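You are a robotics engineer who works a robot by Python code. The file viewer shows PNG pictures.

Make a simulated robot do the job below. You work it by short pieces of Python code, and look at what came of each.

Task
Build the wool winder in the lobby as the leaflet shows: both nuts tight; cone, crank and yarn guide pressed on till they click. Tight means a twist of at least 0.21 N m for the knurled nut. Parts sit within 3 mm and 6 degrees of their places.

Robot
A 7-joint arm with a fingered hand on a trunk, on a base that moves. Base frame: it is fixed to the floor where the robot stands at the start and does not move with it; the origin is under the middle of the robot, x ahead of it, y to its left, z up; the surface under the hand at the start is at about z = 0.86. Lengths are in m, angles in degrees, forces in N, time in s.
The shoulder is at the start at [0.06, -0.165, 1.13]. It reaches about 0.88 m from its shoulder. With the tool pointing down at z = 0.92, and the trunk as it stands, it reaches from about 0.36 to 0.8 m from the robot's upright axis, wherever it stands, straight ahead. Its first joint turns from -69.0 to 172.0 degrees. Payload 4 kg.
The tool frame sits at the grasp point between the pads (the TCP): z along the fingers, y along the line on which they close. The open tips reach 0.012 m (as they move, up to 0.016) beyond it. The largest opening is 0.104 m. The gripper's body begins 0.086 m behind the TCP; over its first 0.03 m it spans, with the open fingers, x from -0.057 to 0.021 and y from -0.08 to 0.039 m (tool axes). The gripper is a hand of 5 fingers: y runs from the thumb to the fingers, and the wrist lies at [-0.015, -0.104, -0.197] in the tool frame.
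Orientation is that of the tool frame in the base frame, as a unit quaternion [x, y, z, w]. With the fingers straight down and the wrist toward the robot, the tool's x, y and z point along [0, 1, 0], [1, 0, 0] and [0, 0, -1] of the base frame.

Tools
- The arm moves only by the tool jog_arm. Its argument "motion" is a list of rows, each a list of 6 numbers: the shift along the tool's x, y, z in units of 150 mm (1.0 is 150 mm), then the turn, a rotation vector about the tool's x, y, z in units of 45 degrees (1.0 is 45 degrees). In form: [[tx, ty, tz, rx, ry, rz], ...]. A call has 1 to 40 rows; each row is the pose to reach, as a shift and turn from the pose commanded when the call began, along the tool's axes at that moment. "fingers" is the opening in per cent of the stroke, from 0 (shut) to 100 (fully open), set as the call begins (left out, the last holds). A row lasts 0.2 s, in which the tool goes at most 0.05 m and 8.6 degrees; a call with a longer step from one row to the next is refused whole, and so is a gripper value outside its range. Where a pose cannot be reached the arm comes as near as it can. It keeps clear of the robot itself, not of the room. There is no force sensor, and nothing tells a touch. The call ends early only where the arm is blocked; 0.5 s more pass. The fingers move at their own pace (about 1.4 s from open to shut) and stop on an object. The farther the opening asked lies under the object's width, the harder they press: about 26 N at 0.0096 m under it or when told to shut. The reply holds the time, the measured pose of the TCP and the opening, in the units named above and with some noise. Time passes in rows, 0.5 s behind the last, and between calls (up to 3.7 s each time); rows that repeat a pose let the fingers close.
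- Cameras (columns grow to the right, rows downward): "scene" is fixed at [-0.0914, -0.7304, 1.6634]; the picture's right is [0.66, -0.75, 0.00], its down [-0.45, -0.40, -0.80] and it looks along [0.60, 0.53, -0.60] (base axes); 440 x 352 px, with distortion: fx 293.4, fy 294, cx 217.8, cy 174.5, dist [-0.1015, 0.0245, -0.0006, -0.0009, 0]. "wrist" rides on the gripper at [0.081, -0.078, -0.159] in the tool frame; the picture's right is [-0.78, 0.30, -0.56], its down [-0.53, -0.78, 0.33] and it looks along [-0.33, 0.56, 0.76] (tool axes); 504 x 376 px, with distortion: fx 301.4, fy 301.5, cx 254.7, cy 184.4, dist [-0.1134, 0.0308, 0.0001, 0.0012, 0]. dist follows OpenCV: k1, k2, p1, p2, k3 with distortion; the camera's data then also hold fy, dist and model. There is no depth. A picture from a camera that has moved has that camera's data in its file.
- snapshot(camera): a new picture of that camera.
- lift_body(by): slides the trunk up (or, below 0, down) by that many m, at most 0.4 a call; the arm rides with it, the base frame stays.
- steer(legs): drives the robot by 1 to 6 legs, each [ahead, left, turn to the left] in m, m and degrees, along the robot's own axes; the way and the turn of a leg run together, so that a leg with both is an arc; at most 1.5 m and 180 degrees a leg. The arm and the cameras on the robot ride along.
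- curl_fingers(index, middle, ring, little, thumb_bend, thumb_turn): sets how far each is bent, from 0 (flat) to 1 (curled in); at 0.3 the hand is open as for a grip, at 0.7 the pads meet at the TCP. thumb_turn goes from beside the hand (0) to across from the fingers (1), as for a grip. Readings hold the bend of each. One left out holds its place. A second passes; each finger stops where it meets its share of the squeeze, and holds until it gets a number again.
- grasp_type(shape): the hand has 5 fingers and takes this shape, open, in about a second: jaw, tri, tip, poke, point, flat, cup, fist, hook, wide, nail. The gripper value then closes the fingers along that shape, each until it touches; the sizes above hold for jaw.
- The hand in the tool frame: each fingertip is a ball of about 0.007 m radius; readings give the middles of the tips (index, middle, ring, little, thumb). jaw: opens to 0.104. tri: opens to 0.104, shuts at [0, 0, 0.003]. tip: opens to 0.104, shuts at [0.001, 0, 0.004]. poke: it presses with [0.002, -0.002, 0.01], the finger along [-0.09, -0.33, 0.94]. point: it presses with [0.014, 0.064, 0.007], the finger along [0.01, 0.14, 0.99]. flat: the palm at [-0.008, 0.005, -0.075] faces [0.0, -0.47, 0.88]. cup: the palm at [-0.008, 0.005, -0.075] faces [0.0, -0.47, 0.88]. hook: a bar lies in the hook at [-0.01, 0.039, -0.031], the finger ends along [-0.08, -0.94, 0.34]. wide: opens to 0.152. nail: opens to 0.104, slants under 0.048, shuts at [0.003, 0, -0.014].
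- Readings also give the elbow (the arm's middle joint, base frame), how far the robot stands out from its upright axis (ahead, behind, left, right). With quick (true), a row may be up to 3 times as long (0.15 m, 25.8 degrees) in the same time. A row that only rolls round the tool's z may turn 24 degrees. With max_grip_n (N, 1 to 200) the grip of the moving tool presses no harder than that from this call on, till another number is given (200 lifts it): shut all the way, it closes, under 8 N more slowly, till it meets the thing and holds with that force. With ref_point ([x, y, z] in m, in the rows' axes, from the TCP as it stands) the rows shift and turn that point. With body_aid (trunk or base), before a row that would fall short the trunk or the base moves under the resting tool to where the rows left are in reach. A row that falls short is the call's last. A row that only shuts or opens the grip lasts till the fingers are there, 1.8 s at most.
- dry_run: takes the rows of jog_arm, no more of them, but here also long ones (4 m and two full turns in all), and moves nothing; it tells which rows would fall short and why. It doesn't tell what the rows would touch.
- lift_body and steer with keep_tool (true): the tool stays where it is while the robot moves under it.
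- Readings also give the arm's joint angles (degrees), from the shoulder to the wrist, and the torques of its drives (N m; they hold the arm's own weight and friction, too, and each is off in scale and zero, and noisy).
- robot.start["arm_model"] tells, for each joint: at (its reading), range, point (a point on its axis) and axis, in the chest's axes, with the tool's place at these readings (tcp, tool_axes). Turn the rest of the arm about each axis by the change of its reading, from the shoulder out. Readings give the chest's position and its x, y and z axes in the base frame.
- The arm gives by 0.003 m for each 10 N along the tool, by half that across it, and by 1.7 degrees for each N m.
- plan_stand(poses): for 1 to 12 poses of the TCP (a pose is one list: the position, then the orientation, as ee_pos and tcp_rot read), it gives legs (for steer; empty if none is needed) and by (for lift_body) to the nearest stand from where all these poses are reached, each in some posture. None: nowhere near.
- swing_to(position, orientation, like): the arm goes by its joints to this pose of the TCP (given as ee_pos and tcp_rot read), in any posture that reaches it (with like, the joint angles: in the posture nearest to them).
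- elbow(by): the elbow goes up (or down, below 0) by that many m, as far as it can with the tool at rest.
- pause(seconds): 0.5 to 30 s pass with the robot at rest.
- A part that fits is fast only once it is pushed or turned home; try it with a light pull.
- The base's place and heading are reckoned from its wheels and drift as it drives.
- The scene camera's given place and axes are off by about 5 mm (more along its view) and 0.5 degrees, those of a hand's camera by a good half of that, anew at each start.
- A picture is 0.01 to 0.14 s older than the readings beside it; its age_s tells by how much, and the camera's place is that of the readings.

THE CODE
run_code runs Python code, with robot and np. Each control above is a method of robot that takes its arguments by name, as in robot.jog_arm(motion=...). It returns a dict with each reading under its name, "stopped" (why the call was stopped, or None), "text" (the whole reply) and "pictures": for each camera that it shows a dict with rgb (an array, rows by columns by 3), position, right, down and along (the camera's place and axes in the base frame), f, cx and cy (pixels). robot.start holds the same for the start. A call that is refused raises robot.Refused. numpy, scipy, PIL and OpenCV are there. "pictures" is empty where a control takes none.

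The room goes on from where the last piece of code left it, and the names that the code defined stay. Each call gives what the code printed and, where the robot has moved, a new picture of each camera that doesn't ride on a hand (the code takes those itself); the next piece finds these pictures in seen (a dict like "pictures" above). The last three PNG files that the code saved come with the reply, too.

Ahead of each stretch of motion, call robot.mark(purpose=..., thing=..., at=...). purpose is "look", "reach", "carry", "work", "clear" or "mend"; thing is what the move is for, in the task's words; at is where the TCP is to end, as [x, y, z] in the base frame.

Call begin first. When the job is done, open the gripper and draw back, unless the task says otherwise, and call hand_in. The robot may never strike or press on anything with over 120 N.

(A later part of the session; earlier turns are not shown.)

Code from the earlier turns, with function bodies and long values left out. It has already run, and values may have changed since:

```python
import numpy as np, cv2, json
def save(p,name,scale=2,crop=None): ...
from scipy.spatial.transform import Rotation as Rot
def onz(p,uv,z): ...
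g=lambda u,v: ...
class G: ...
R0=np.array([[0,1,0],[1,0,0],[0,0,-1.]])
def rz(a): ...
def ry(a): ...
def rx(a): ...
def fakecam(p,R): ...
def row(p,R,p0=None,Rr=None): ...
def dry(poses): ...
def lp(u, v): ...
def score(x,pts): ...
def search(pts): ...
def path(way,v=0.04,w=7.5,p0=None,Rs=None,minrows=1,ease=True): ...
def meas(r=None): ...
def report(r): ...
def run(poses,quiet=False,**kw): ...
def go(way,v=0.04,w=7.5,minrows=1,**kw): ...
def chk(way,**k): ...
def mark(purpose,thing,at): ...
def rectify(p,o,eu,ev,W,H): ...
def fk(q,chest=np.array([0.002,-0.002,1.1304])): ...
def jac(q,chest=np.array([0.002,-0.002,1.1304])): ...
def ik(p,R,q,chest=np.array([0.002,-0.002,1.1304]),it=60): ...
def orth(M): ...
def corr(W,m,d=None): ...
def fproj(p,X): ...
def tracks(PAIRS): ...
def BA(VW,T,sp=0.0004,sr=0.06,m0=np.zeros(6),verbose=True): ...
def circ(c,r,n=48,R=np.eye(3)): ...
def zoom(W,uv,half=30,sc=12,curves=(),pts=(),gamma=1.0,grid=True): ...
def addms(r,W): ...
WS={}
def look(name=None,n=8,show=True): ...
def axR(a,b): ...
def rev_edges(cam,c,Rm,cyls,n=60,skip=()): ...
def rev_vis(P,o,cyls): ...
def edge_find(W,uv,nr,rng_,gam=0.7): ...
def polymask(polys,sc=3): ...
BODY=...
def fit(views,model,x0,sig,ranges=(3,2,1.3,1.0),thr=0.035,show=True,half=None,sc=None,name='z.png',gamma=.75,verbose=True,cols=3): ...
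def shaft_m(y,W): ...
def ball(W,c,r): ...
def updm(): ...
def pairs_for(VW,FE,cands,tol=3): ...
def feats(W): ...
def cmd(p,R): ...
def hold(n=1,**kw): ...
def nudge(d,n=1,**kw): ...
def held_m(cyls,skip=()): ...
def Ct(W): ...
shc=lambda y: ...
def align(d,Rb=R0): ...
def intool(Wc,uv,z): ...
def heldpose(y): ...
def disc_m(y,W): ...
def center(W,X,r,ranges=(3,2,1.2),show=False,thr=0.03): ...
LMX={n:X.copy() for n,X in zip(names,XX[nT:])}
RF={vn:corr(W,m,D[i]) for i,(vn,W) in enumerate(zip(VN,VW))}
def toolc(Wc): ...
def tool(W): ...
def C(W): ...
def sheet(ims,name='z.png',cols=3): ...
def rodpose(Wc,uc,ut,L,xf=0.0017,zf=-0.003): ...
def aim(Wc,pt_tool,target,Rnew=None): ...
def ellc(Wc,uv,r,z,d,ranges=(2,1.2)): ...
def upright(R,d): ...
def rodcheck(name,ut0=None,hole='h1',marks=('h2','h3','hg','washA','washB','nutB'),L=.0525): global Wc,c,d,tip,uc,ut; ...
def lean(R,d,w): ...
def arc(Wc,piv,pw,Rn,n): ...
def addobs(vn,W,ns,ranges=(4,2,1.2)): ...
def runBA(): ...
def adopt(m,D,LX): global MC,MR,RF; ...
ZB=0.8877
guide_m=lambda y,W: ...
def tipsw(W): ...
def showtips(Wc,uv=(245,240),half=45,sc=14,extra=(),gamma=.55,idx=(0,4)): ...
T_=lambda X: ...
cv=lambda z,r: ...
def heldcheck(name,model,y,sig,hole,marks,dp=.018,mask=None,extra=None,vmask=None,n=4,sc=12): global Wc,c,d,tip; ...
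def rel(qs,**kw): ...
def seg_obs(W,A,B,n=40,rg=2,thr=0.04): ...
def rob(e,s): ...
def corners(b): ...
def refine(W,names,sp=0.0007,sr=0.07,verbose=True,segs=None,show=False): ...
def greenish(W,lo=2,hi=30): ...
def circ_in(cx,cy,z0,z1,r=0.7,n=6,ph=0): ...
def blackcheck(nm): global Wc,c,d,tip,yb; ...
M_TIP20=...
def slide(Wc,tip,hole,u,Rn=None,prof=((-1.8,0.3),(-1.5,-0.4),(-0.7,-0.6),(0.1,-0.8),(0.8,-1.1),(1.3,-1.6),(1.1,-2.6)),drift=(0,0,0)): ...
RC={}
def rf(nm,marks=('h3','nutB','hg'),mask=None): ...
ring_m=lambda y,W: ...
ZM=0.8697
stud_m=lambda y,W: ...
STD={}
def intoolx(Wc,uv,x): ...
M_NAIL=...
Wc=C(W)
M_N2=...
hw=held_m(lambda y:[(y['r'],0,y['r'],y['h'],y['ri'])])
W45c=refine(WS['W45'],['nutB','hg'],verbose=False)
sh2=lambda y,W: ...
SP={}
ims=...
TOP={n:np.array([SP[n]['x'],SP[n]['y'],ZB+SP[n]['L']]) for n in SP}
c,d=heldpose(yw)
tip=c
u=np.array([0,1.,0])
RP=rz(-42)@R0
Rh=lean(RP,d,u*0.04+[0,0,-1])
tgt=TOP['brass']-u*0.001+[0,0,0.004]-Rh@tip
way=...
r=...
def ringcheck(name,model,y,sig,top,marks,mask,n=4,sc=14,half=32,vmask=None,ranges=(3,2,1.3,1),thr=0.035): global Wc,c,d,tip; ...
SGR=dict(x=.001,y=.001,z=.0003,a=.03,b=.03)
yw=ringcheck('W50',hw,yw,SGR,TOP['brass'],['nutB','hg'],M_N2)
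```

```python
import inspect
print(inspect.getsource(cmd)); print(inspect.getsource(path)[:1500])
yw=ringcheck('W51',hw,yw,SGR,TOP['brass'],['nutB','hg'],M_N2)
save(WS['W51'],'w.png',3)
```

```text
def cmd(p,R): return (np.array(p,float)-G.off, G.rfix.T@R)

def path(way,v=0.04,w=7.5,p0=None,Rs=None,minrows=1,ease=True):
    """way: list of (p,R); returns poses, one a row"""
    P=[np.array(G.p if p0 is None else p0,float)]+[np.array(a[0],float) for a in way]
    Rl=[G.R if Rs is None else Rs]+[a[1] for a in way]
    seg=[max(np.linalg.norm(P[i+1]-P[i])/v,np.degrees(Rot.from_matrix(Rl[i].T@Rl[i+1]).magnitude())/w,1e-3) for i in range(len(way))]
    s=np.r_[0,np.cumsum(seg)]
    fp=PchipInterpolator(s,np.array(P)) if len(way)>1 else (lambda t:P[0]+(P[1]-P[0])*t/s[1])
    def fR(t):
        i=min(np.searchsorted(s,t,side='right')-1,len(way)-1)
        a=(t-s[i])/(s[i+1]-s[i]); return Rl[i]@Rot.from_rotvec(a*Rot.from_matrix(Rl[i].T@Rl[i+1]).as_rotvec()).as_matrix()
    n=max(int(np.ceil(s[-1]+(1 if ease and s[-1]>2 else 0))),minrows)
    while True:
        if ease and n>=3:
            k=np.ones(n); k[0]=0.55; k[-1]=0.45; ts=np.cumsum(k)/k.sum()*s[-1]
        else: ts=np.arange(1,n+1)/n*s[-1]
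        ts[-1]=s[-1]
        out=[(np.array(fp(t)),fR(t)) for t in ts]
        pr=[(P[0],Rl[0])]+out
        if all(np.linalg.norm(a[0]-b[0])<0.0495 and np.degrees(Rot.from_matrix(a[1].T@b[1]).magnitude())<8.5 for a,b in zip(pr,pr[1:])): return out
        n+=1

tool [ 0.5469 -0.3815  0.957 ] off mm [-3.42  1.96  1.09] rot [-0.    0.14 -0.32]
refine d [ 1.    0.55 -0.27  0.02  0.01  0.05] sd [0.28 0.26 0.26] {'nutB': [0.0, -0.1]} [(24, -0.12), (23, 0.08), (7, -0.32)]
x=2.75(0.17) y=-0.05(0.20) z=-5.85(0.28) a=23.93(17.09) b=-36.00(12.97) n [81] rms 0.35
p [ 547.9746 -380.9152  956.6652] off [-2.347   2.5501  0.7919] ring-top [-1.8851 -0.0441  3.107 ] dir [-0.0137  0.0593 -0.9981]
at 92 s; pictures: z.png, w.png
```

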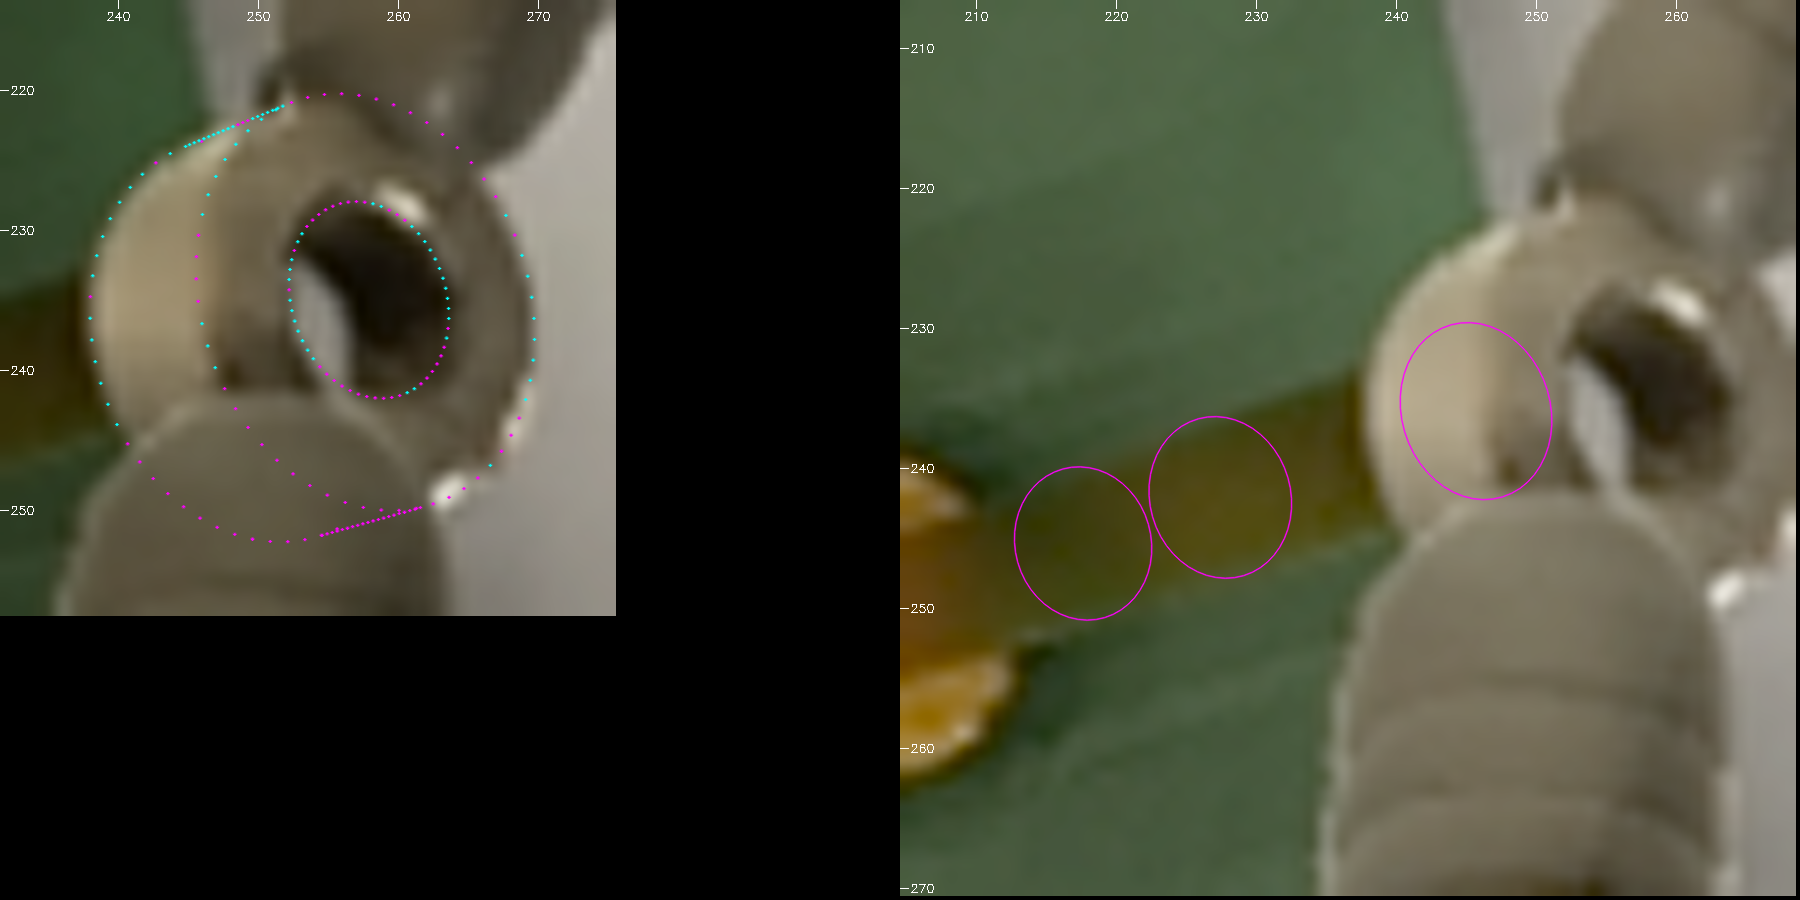

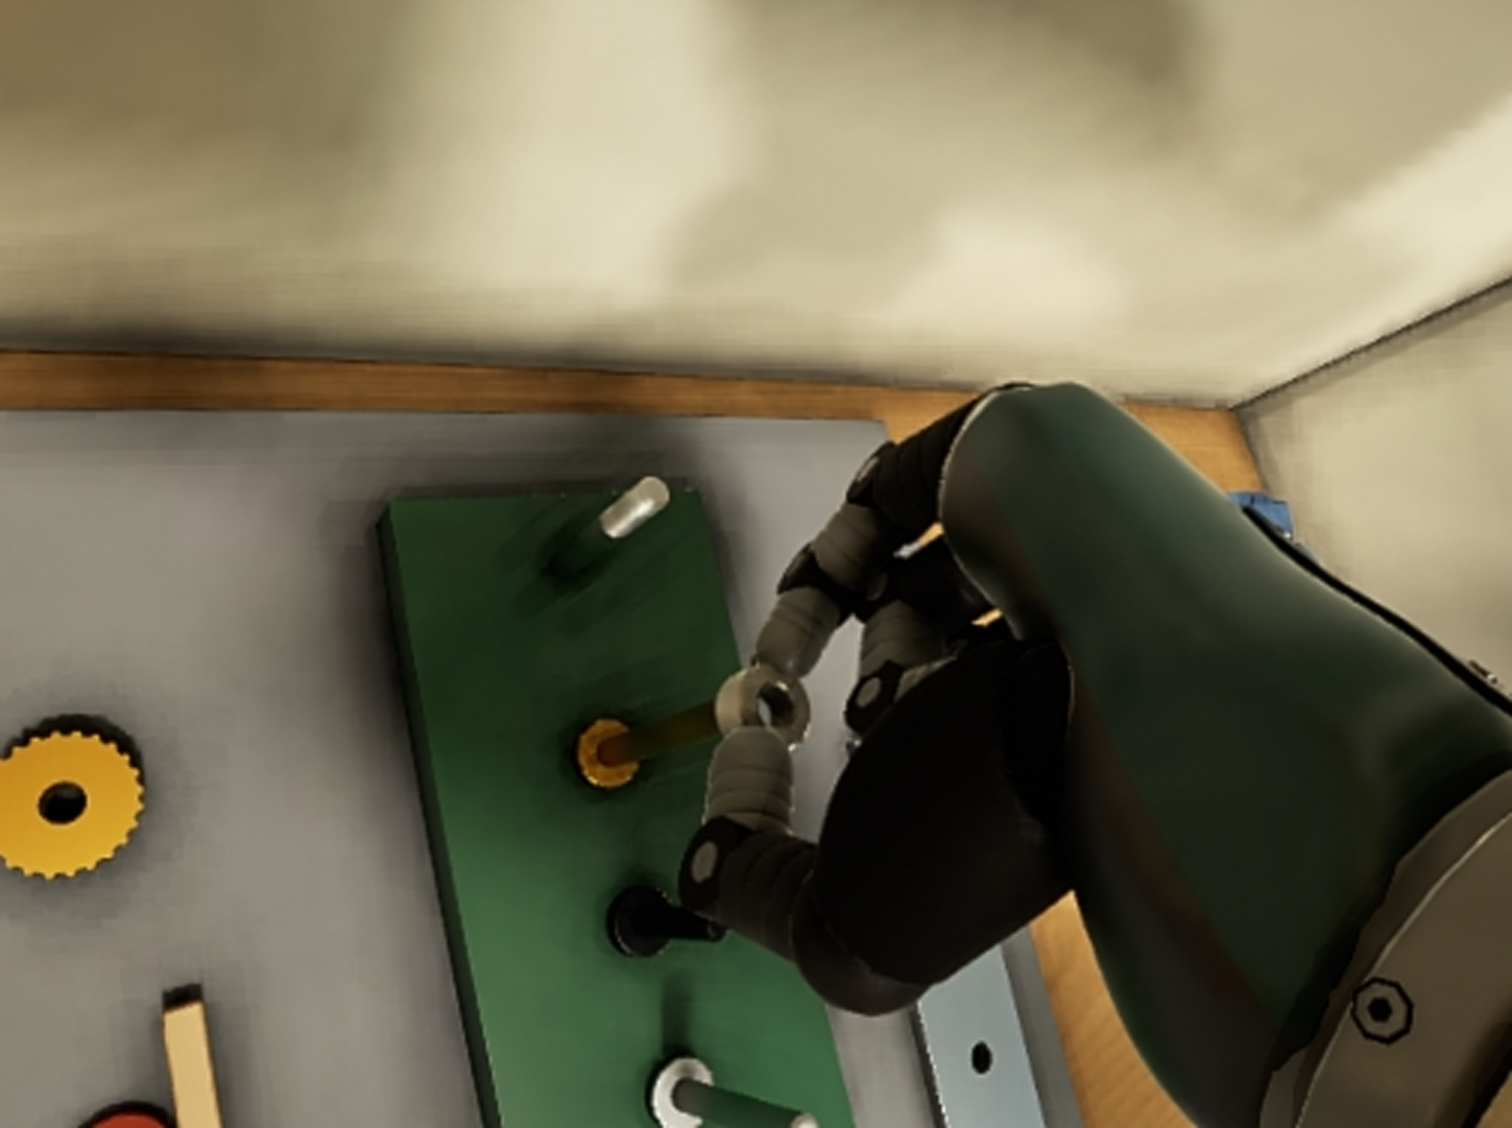

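```python
p,R=tool(Wc)
Rn=lean(R,d,[-0.005,0.02,-1])
dr=np.array([0.8,-0.5,0.3])*1e-3
T=TOP['brass']
mark('carry','white spacer',T+[0,0,-0.018])
ps=[aim(Wc,tip,T+np.array(q)*1e-3-dr,Rn) for q in [(-0.3,0,2.0),(0,0,1.0),(0,0,-0.8),(0,0,-2.5),(0,0,-4)]]
run(ps)
yw2=ringcheck('W52',hw,yw,SGR,TOP['brass'],['nutB','hg'],M_N2)
```

```text
t 93.5 stop None pos [ 0.5505 -0.3827  0.9486] err mm [-1.   0.4  0.1] rot [ 0.1  0.1 -0.2] gap 0.0106 q [98.4, 68.5, -114.9, 104.2, 49.1, -69.8, 90.1]
tool [ 0.549  -0.3818  0.9484] off mm [-2.44  1.35 -0.11] rot [ 0.09  0.26 -0.18]
refine d [ 0.45  0.74  0.73 -0.01  0.    0.01] sd [0.31 0.25 0.33] {'nutB': [-0.7, -2.2]} [(22, -0.05), (11, 0.07), (12, -0.11)]
x=2.72(0.17) y=-0.12(0.20) z=-5.80(0.28) a=39.65(16.73) b=-27.86(14.17) n [85] rms 0.33
p [ 549.4798 -381.0835  949.1611] off [-1.9776  2.0663  0.6292] ring-top [-0.5001  0.037  -4.5143] dir [-0.0244  0.0257 -0.9994]
at 94 s; pictures: scene, z.png
```

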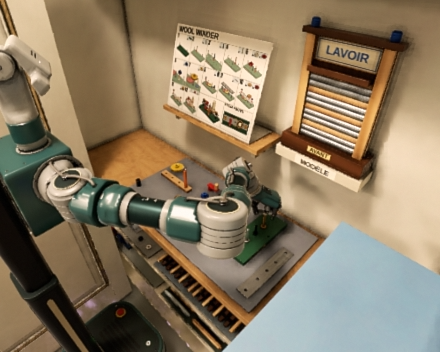

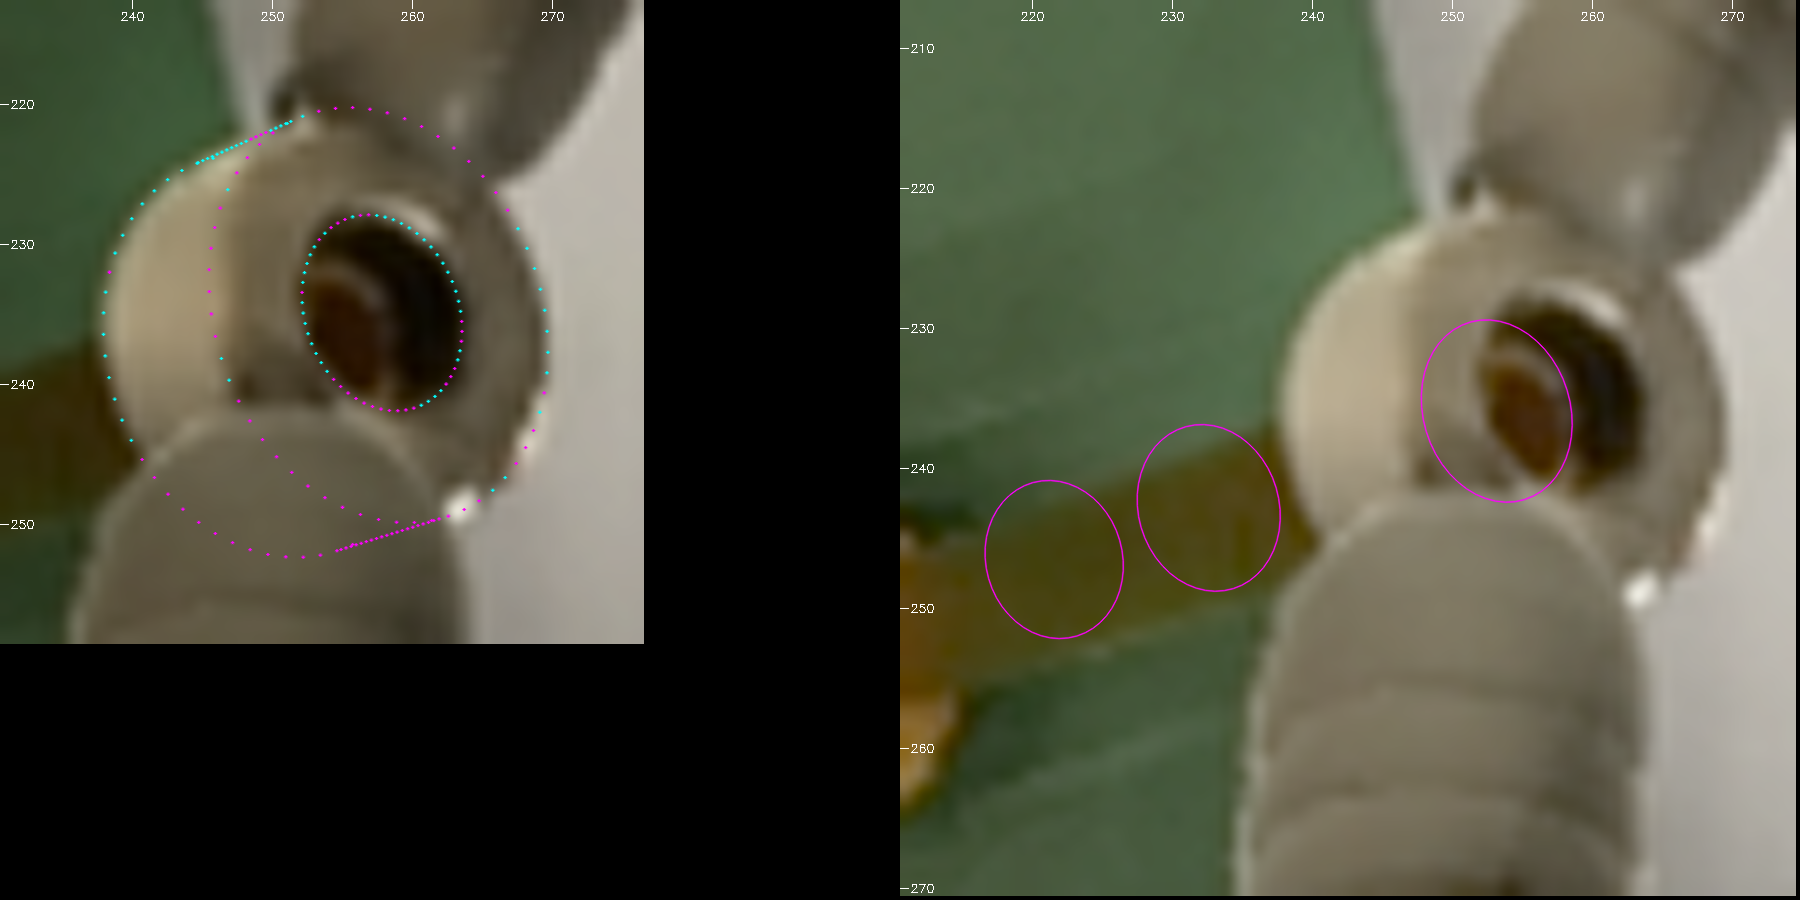

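```python
rel([(0.3,0,-4),(0.4,0,-9),(0.4,0,-13)])
mark('clear','white spacer',G.p+[0,0,0.04])
hold(1,fingers=30)
W=look('W53',n=4)
```

```text
t 94.6 stop None pos [ 0.5491 -0.3832  0.9379] err mm [-2.8 -0.1  2.4] rot [-0.2 -0.1 -0.2] gap 0.0106 q [96.7, 68.1, -115.2, 103.7, 47.4, -68.7, 91.6]
t 96.1 stop None pos [ 0.5492 -0.3831  0.9381] err mm [-2.7  0.   2.6] rot [-0.2 -0.1 -0.2] gap 0.031 q [96.8, 68.1, -115.2, 103.7, 47.4, -68.7, 91.6]
tool [ 0.5499 -0.381   0.937 ] off mm [-1.92  2.14  1.51] rot [-0.21 -0.18 -0.13]
at 96 s; pictures: scene, w.png
```

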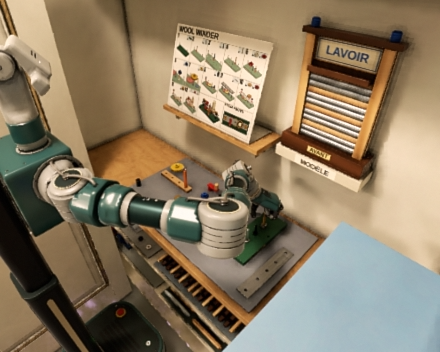

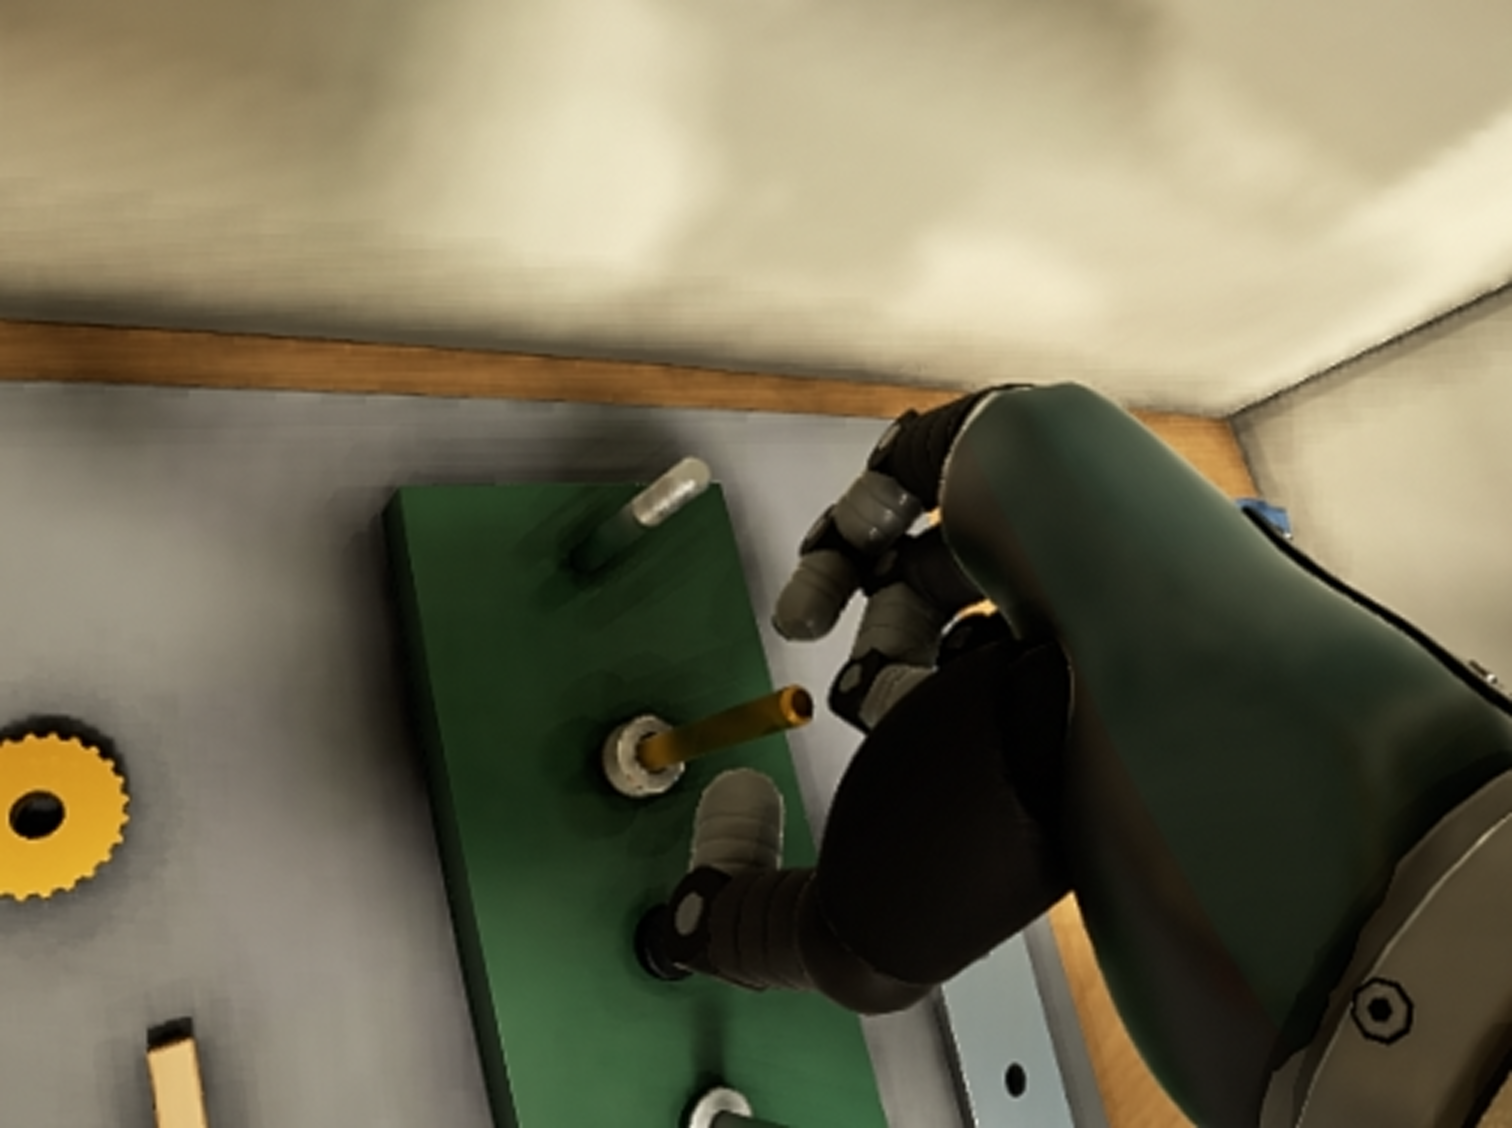

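```python
del LMX['white']
ims=[]
Xr=np.array([0.48,-0.165,0.878])
for k,W in WS.items():
    Wc_=RF.get(k) if k in RF else C(W)
    if ((Xr-Wc_['position'])@Wc_['along'])<0.05: continue
    uv=fproj(Wc_,Xr)[0]
    if 25<uv[0]<480 and 25<uv[1]<350:
        print(k,uv.round(),np.linalg.norm(Xr-Wc_['position']).round(3),k in RF)
for k in RF:
    Wc_=RF[k]; uv=fproj(Wc_,Xr)[0]
    if 10<uv[0]<494 and 10<uv[1]<366:
        im=zoom(Wc_,uv,55,5,gamma=.7); cv2.putText(im,k,(30,50),0,1,(255,255,0),2); ims.append(im)
sheet(ims)
```

```text
W39 [418. 321.] 0.448 False
W40 [392. 322.] 0.465 False
at 96 s; pictures: z.png
```

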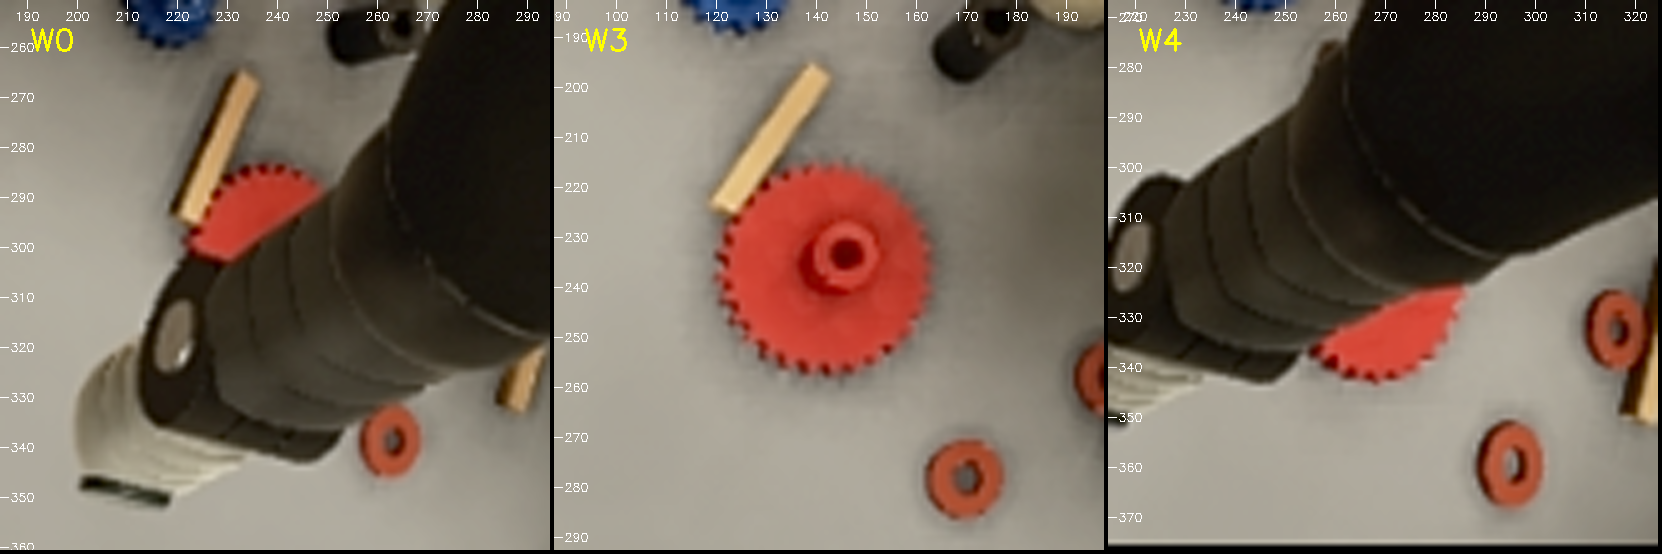

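```python
gear_m=lambda y,W:[((y['x'],y['y'],y['z']),axR(y.get('a',0),y.get('b',0)),[(y['R'],0,y['R'],y['t']),(y['r'],y['t'],y['r'],y['h'],y['ri'])],())]
print(onz(RF['W3'],(141.5,236),0.878), onz(RF['W3'],(146,233),0.895))
ims=[]
for X,hf in [((0.48,-0.165,0.878),30),((0.5448,-0.0978,0.88),30),((0.5968,0.1233,0.885),30)]:
  for k in list(RF)+['W39','W40']:
    Wc_=RF[k] if k in RF else C(WS[k]); 
    if ((np.array(X)-Wc_['position'])@Wc_['along'])<0.05: continue
    uv=fproj(Wc_,X)[0]
    if 10<uv[0]<494 and 10<uv[1]<366 and not BODY[int(uv[1]),int(uv[0])]:
        im=zoom(Wc_,uv,hf,7,gamma=.7); cv2.putText(im,k,(30,50),0,1,(255,255,0),2); ims.append(im)
sheet(ims,cols=4)
```

```text
[ 0.4821 -0.1616  0.878 ] [ 0.4838 -0.1628  0.895 ]
Traceback (most recent call last):
  File "code99", line 9, in <module>
    if 10<uv[0]<494 and 10<uv[1]<366 and not BODY[int(uv[1]),int(uv[0])]:
                                             ~~~~^^^^^^^^^^^^^^^^^^^^^^^
TypeError: list indices must be integers or slices, not tuple
at 96 s; pictures: none, as the robot has not moved
```

```python
MB=polymask([BODY]) if not isinstance(BODY[0][0],(list,tuple)) else polymask(BODY)
ims=[]
for X,hf in [((0.48,-0.165,0.878),30),((0.5448,-0.0978,0.88),30),((0.5968,0.1233,0.885),30)]:
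  for k in list(RF)+['W39','W40']:
    Wc_=RF[k] if k in RF else C(WS[k]); 
    if ((np.array(X)-Wc_['position'])@Wc_['along'])<0.05: continue
    uv=fproj(Wc_,X)[0]
    if 10<uv[0]<494 and 10<uv[1]<366 and not MB[int(uv[1]),int(uv[0])]:
        im=zoom(Wc_,uv,hf,7,gamma=.7); cv2.putText(im,k,(30,50),0,1,(255,255,0),2); ims.append(im)
sheet(ims,cols=4)
```

```text
at 96 s; pictures: z.png
```

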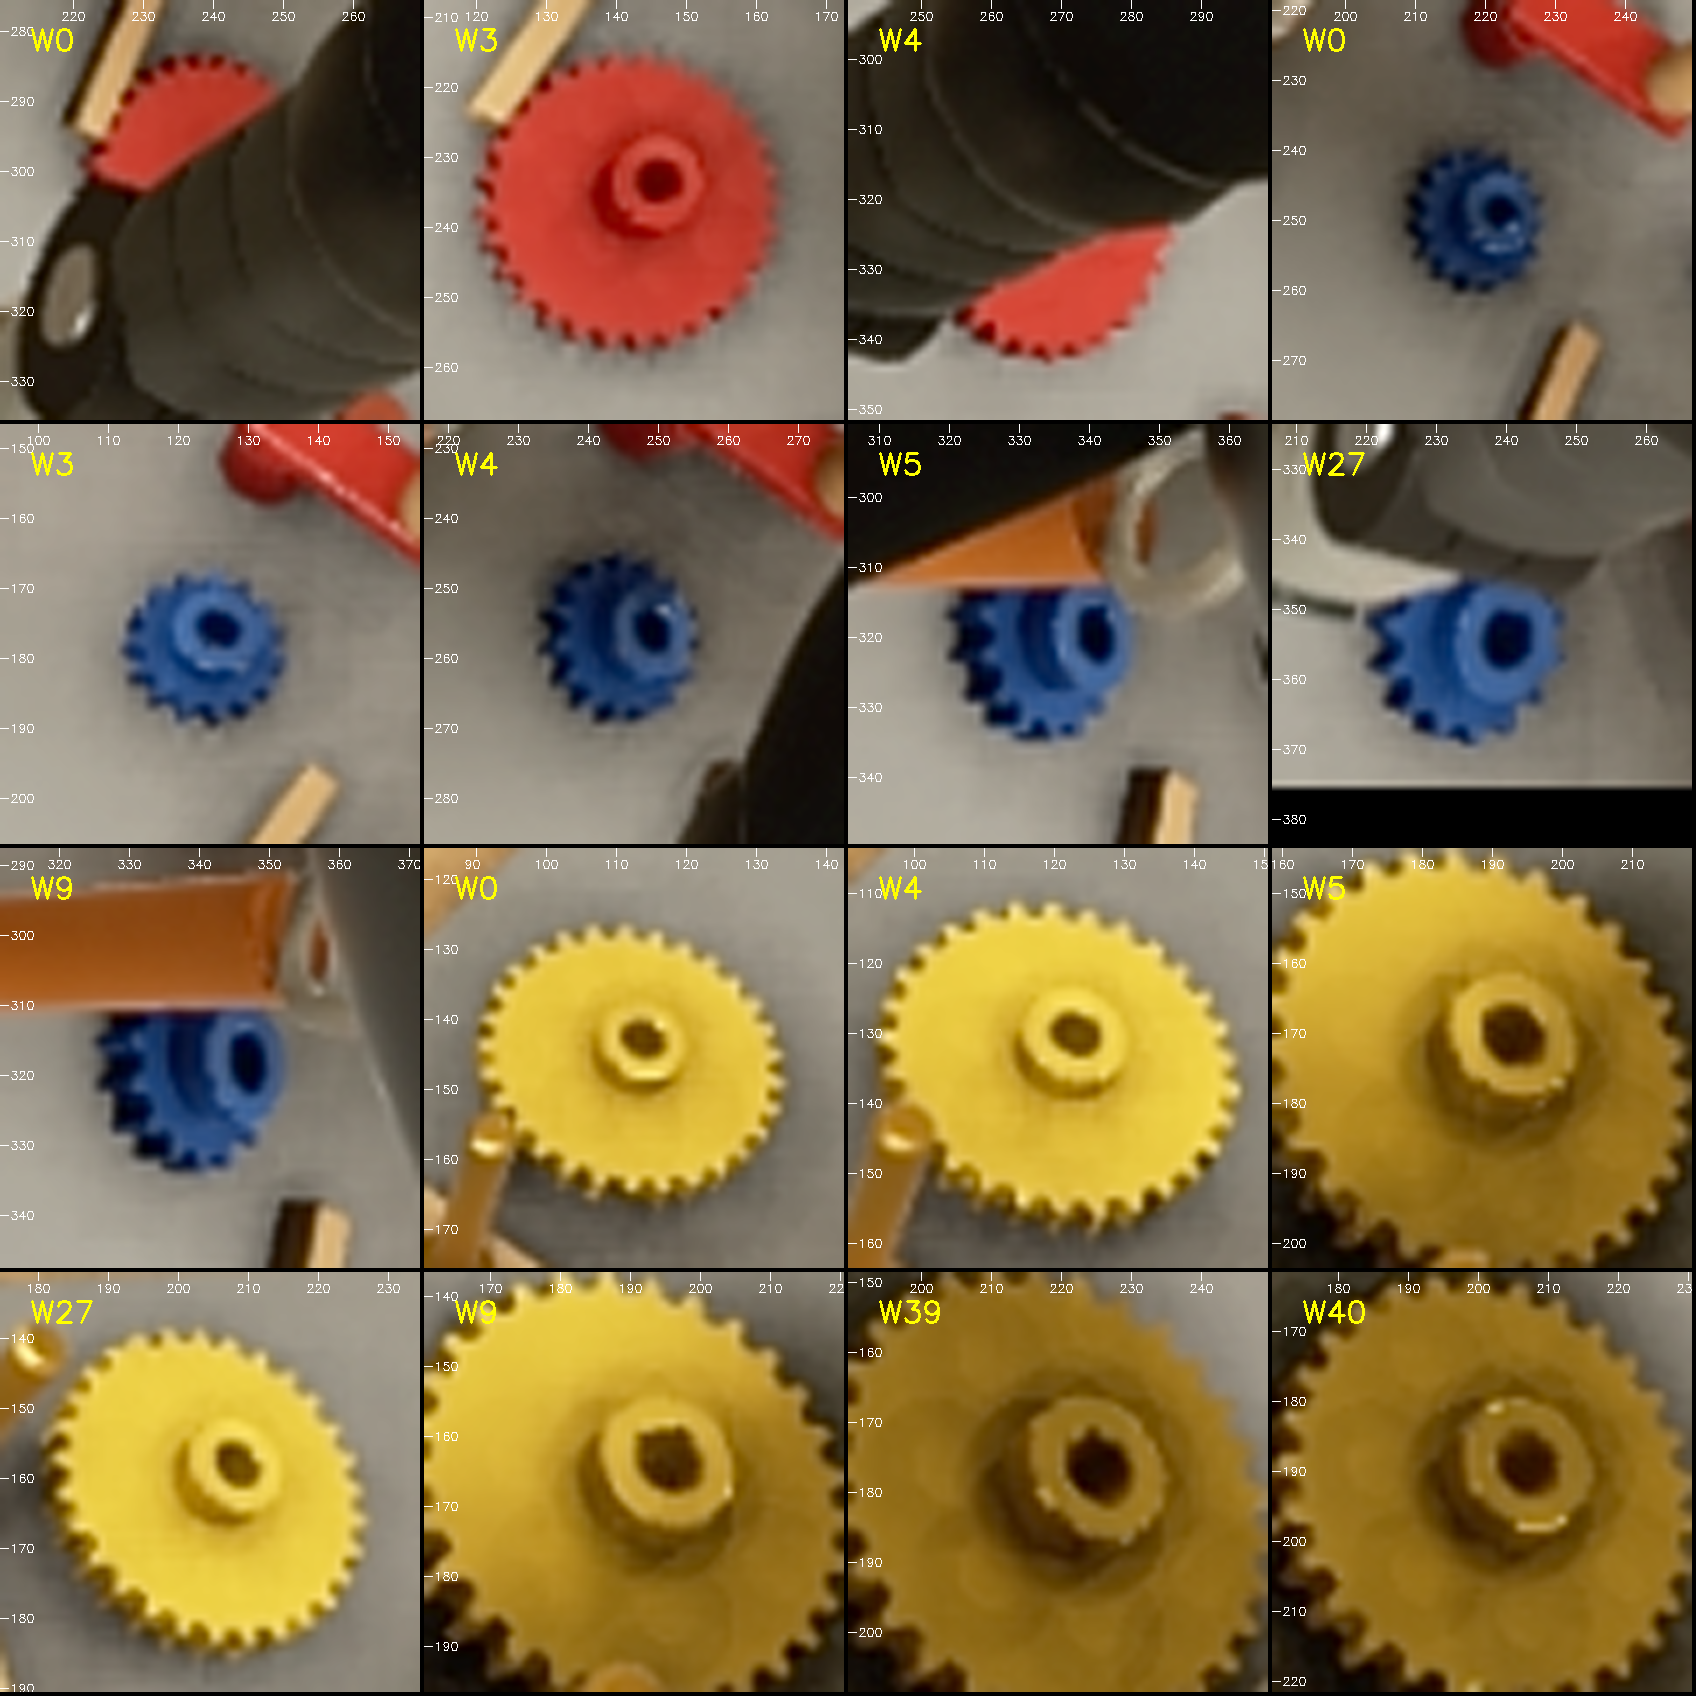

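```python
for k in ['W0','W3','W4']: RF[k].setdefault('mask',None)
yr=fit([RF['W3']],gear_m,dict(x=.4821,y=-.1616,z=ZM,R=.031,t=.006,r=.009,h=.024,ri=.0042),dict(x=.002,y=.002,R=.002,t=.002,r=.001,h=.005),name=None,sc=10); ims=G.ims
yb=fit([RF['W3'],RF['W4'],RF['W0']],gear_m,dict(x=.5448,y=-.0978,z=ZM,R=.016,t=.006,r=.009,h=.0165,ri=.0042),dict(x=.002,y=.002,R=.002,t=.002,r=.001,h=.003),name=None,sc=14); ims+=G.ims
yy=fit([RF['W4'],RF['W5'],RF['W9'],RF['W27']],gear_m,dict(x=.5968,y=.1233,z=ZM+.008,R=.031,t=.006,r=.009,h=.016,ri=.0042),dict(x=.002,y=.002,z=.003,R=.002,t=.002,r=.001,h=.003),name=None,sc=7); ims+=G.ims
sheet(ims,cols=4)
```

```text
x=483.24(0.34) y=-163.02(0.16) R=29.98(0.13) t=7.55(1.17) r=8.71(0.10) h=25.12(1.15) n [231] rms 0.4
x=544.73(0.08) y=-97.87(0.06) R=16.24(0.06) t=4.90(0.32) r=8.73(0.06) h=16.33(0.21) n [229, 222, 227] rms 0.41
x=596.70(0.10) y=123.32(0.03) z=878.47(0.41) R=30.41(0.05) t=7.48(0.39) r=8.68(0.04) h=15.98(0.38) n [244, 183, 187, 224] rms 0.42
at 96 s; pictures: z.png
```

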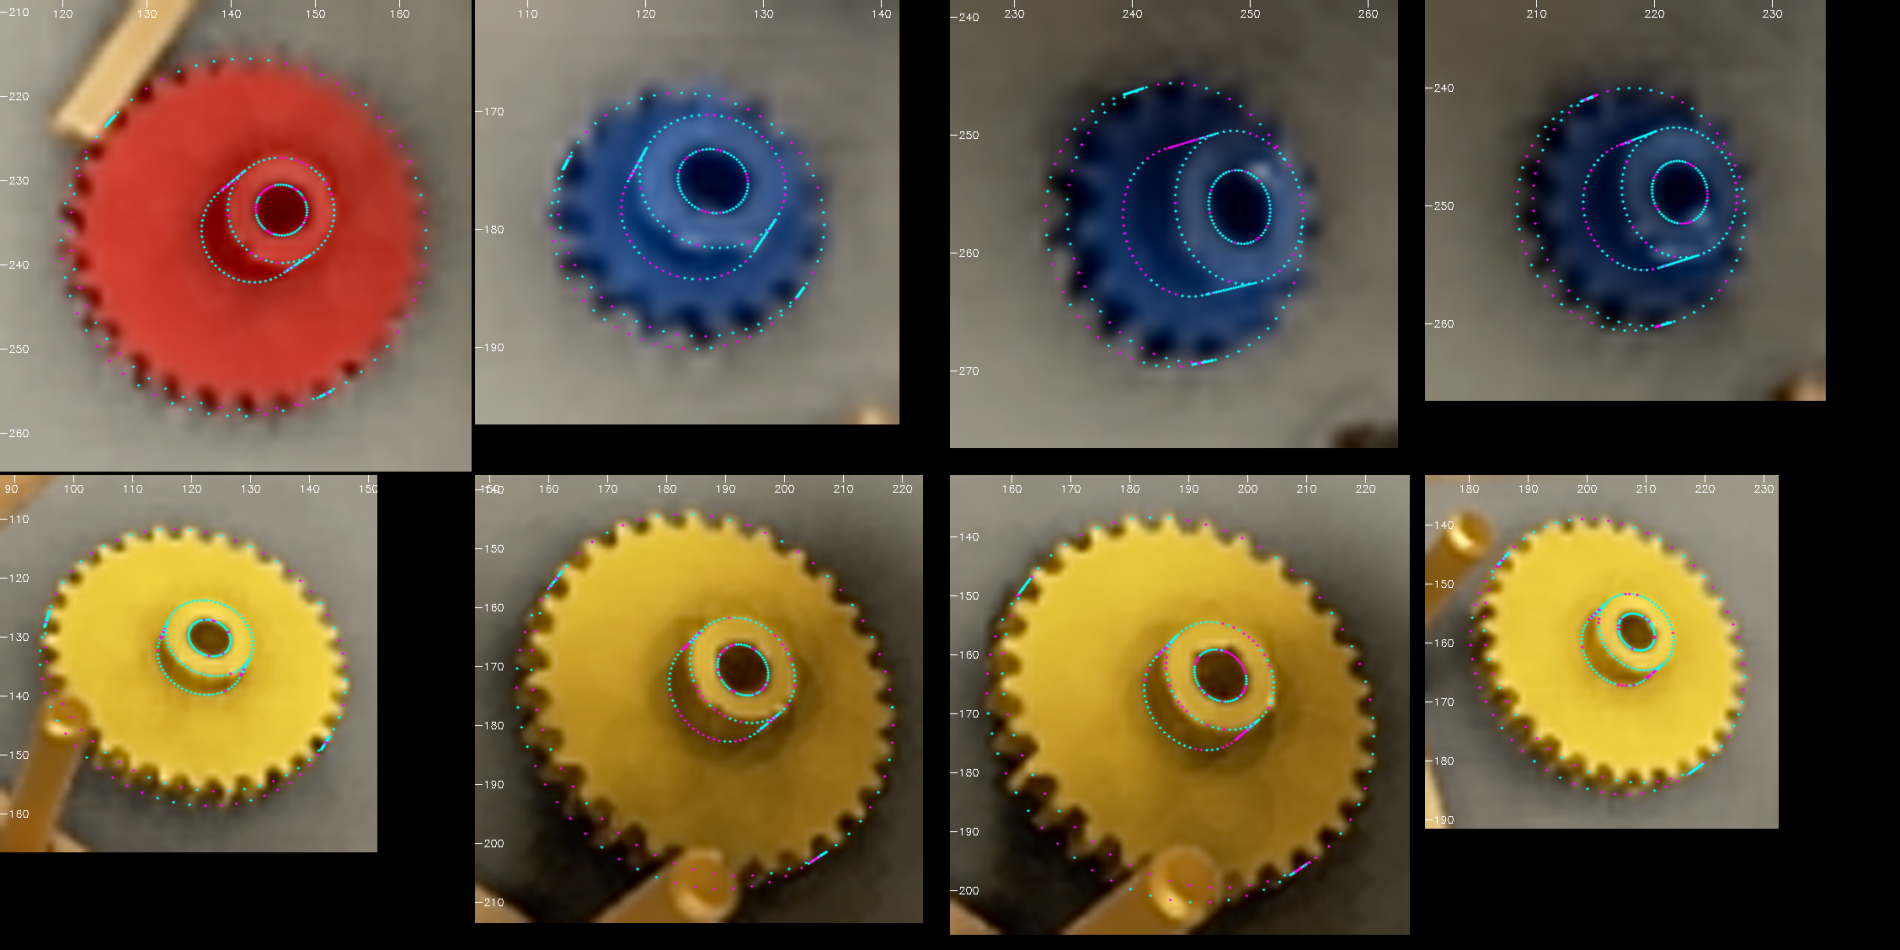

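```python
G.off=np.array([-0.8,1.6,1.2])*1e-3
R42=rz(-42)@R0
print(np.round(G.R,3),np.round(R42,3))
mark('clear','white spacer',[0.549,-0.381,0.975])
go([(G.p+[0,0,0.02],G.R),(G.p+[-0.002,0.003,0.040],G.R)],v=0.025)
mark('reach','red gear',[0.4832,-0.163,0.891])
go([cmd([0.53,-0.33,0.981],R42),cmd([0.495,-0.21,0.965],R42),cmd([0.4832,-0.163,0.925],R42)],v=0.045)
r=robot.grasp_type(shape='tri'); G.last=r; report(r); print(np.round(r['fingertips'],4))
```

```text
[[ 0.669  0.743 -0.009]
 [ 0.743 -0.669 -0.023]
 [-0.023  0.009 -1.   ]] [[ 0.669  0.743  0.   ]
 [ 0.743 -0.669  0.   ]
 [ 0.     0.    -1.   ]]
t 97.1 stop None pos [ 0.5495 -0.3804  0.9778] err mm [-0.4 -0.3  2.3] rot [-0.2 -0.2 -0.1] gap 0.031 q [100.3, 69.5, -112.1, 105.9, 50.8, -73.5, 87.8]
t 98.9 stop None pos [ 0.4809 -0.1634  0.9242] err mm [-3.1  1.2  0.4] rot [-0.2 -0.2 -0.2] gap 0.031 q [89.7, 45.1, -112.1, 121.6, 46.2, -92.2, 125.5]
t 99.8 stop None pos [ 0.4814 -0.1632  0.9244] err mm [-2.6  1.4  0.6] rot [-0.2 -0.2 -0.2] gap 0.0947 q [89.8, 45.1, -112.1, 121.5, 46.3, -92.0, 125.4]
[[ 0.0071  0.0577  0.0033]
 [-0.0088  0.0532  0.0049]
 [-0.0254 -0.0064 -0.0566]
 [-0.0352 -0.0084 -0.0617]
 [ 0.0003 -0.0586  0.0023]]
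at 100 s; pictures: scene
```

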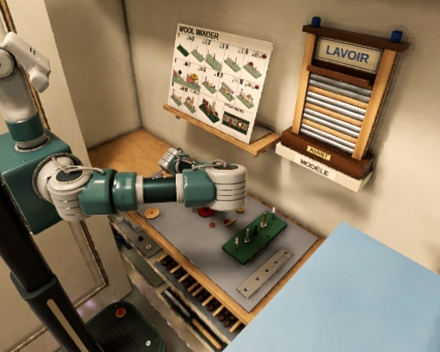

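```python
W=look('W54',n=6)
```

```text
tool [ 0.4826 -0.1611  0.9246] off mm [-1.37  3.54  0.78] rot [-0.19 -0.04 -0.21]
at 100 s; pictures: w.png
```

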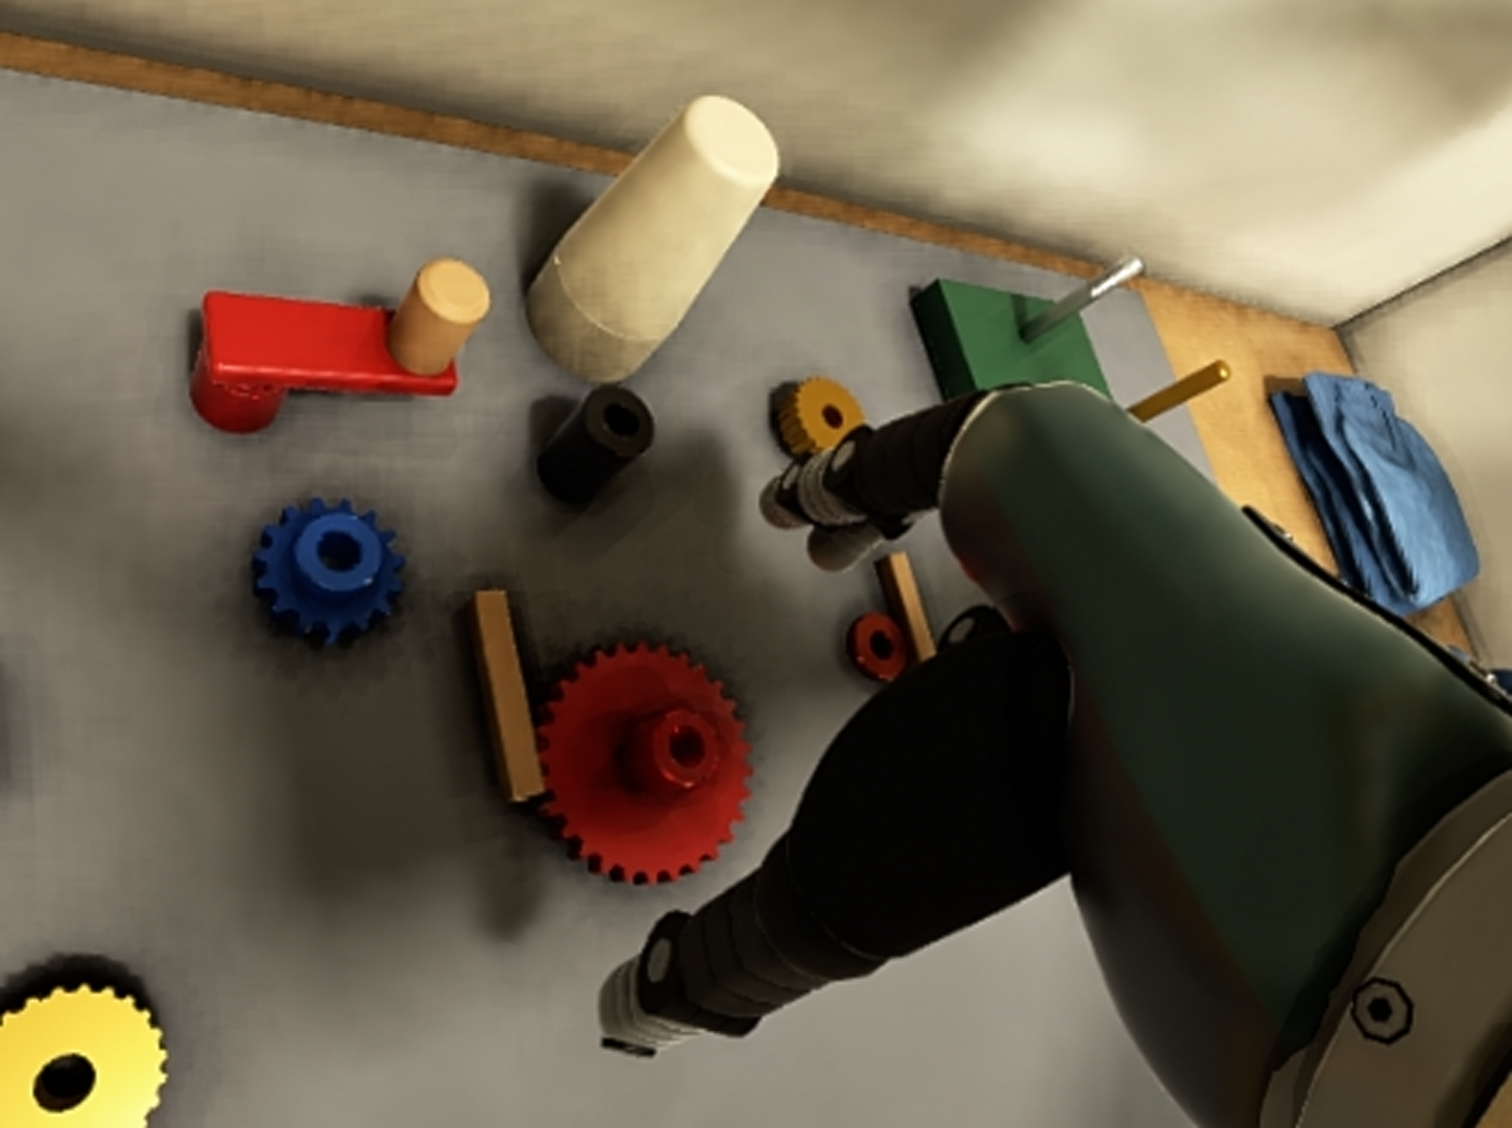

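```python
M_TRI=polymask([[(755,490),(790,455),(860,420),(985,390),(1070,378),(1512,700),(1512,1128),(1190,1128),(1075,895),(885,970),(760,1030),(655,1060),(598,1050),(598,985),(675,905),(790,830),(830,720),(940,630),(960,580),(905,545),(830,575),(800,540),(765,525)]])
W=WS['W54']; W['mask']=M_TRI
Wc=refine(W,['blue','nutA','nutB','washB']); Wc['mask']=M_TRI; RF['W54']=Wc
def reddish(W,ch=0,lo=0,hi=160):
    q={k:v for k,v in W.items() if not isinstance(k,tuple)}; g_=W['rgb'].astype(float)
    v=np.clip((g_[...,ch]-lo)/(hi-lo),0,1)*255; q['rgb']=np.stack([v]*3,-1).astype(np.uint8); return q
yr=fit([RF['W3'],Wc],gear_m,dict(yr,R=.0305),dict(x=.002,y=.002,R=.002,t=.002,r=.001,h=.005),name=None,sc=8); ims=G.ims
yb=fit([RF['W3'],Wc],gear_m,dict(yb,t=.007),dict(x=.002,y=.002,R=.002,t=.002,r=.001,h=.003),name=None,sc=10); ims+=G.ims
ysA=fit([RF['W3'],Wc],ring_m,dict(x=.563,y=-.167,z=ZM,r=.009,h=.032,ri=.0043),dict(x=.003,y=.003,r=.002,h=.004),name=None,sc=10,ranges=(5,3,2,1.3,1)); ims+=G.ims
sheet(ims,cols=3)
p,R=tool(Wc); print(p,(p-G.p)*1e3)
```

```text
refine d [ 0.74 -0.57 -0.61  0.06 -0.02  0.06] sd [0.23 0.16 0.22] {'blue': [0.1, -0.2], 'nutA': [0.1, 0.1], 'nutB': [-0.6, 0.1], 'washB': [-0.4, -0.2]} [(7, 0.09), (33, 0.05), (7, 0.01)]
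x=483.58(0.05) y=-163.16(0.08) R=30.22(0.06) t=7.64(0.31) r=8.95(0.05) h=24.39(0.20) n [234, 164] rms 0.4
x=544.65(0.09) y=-97.88(0.06) R=16.40(0.06) t=7.99(0.36) r=8.89(0.04) h=16.41(0.28) n [216, 185] rms 0.38
x=565.79(0.10) y=-167.02(0.09) r=9.69(0.06) h=31.85(0.19) n [162, 142] rms 0.38
[ 0.4836 -0.1615  0.9239] [-0.4482  3.1265  0.0654]
at 100 s; pictures: z.png
```

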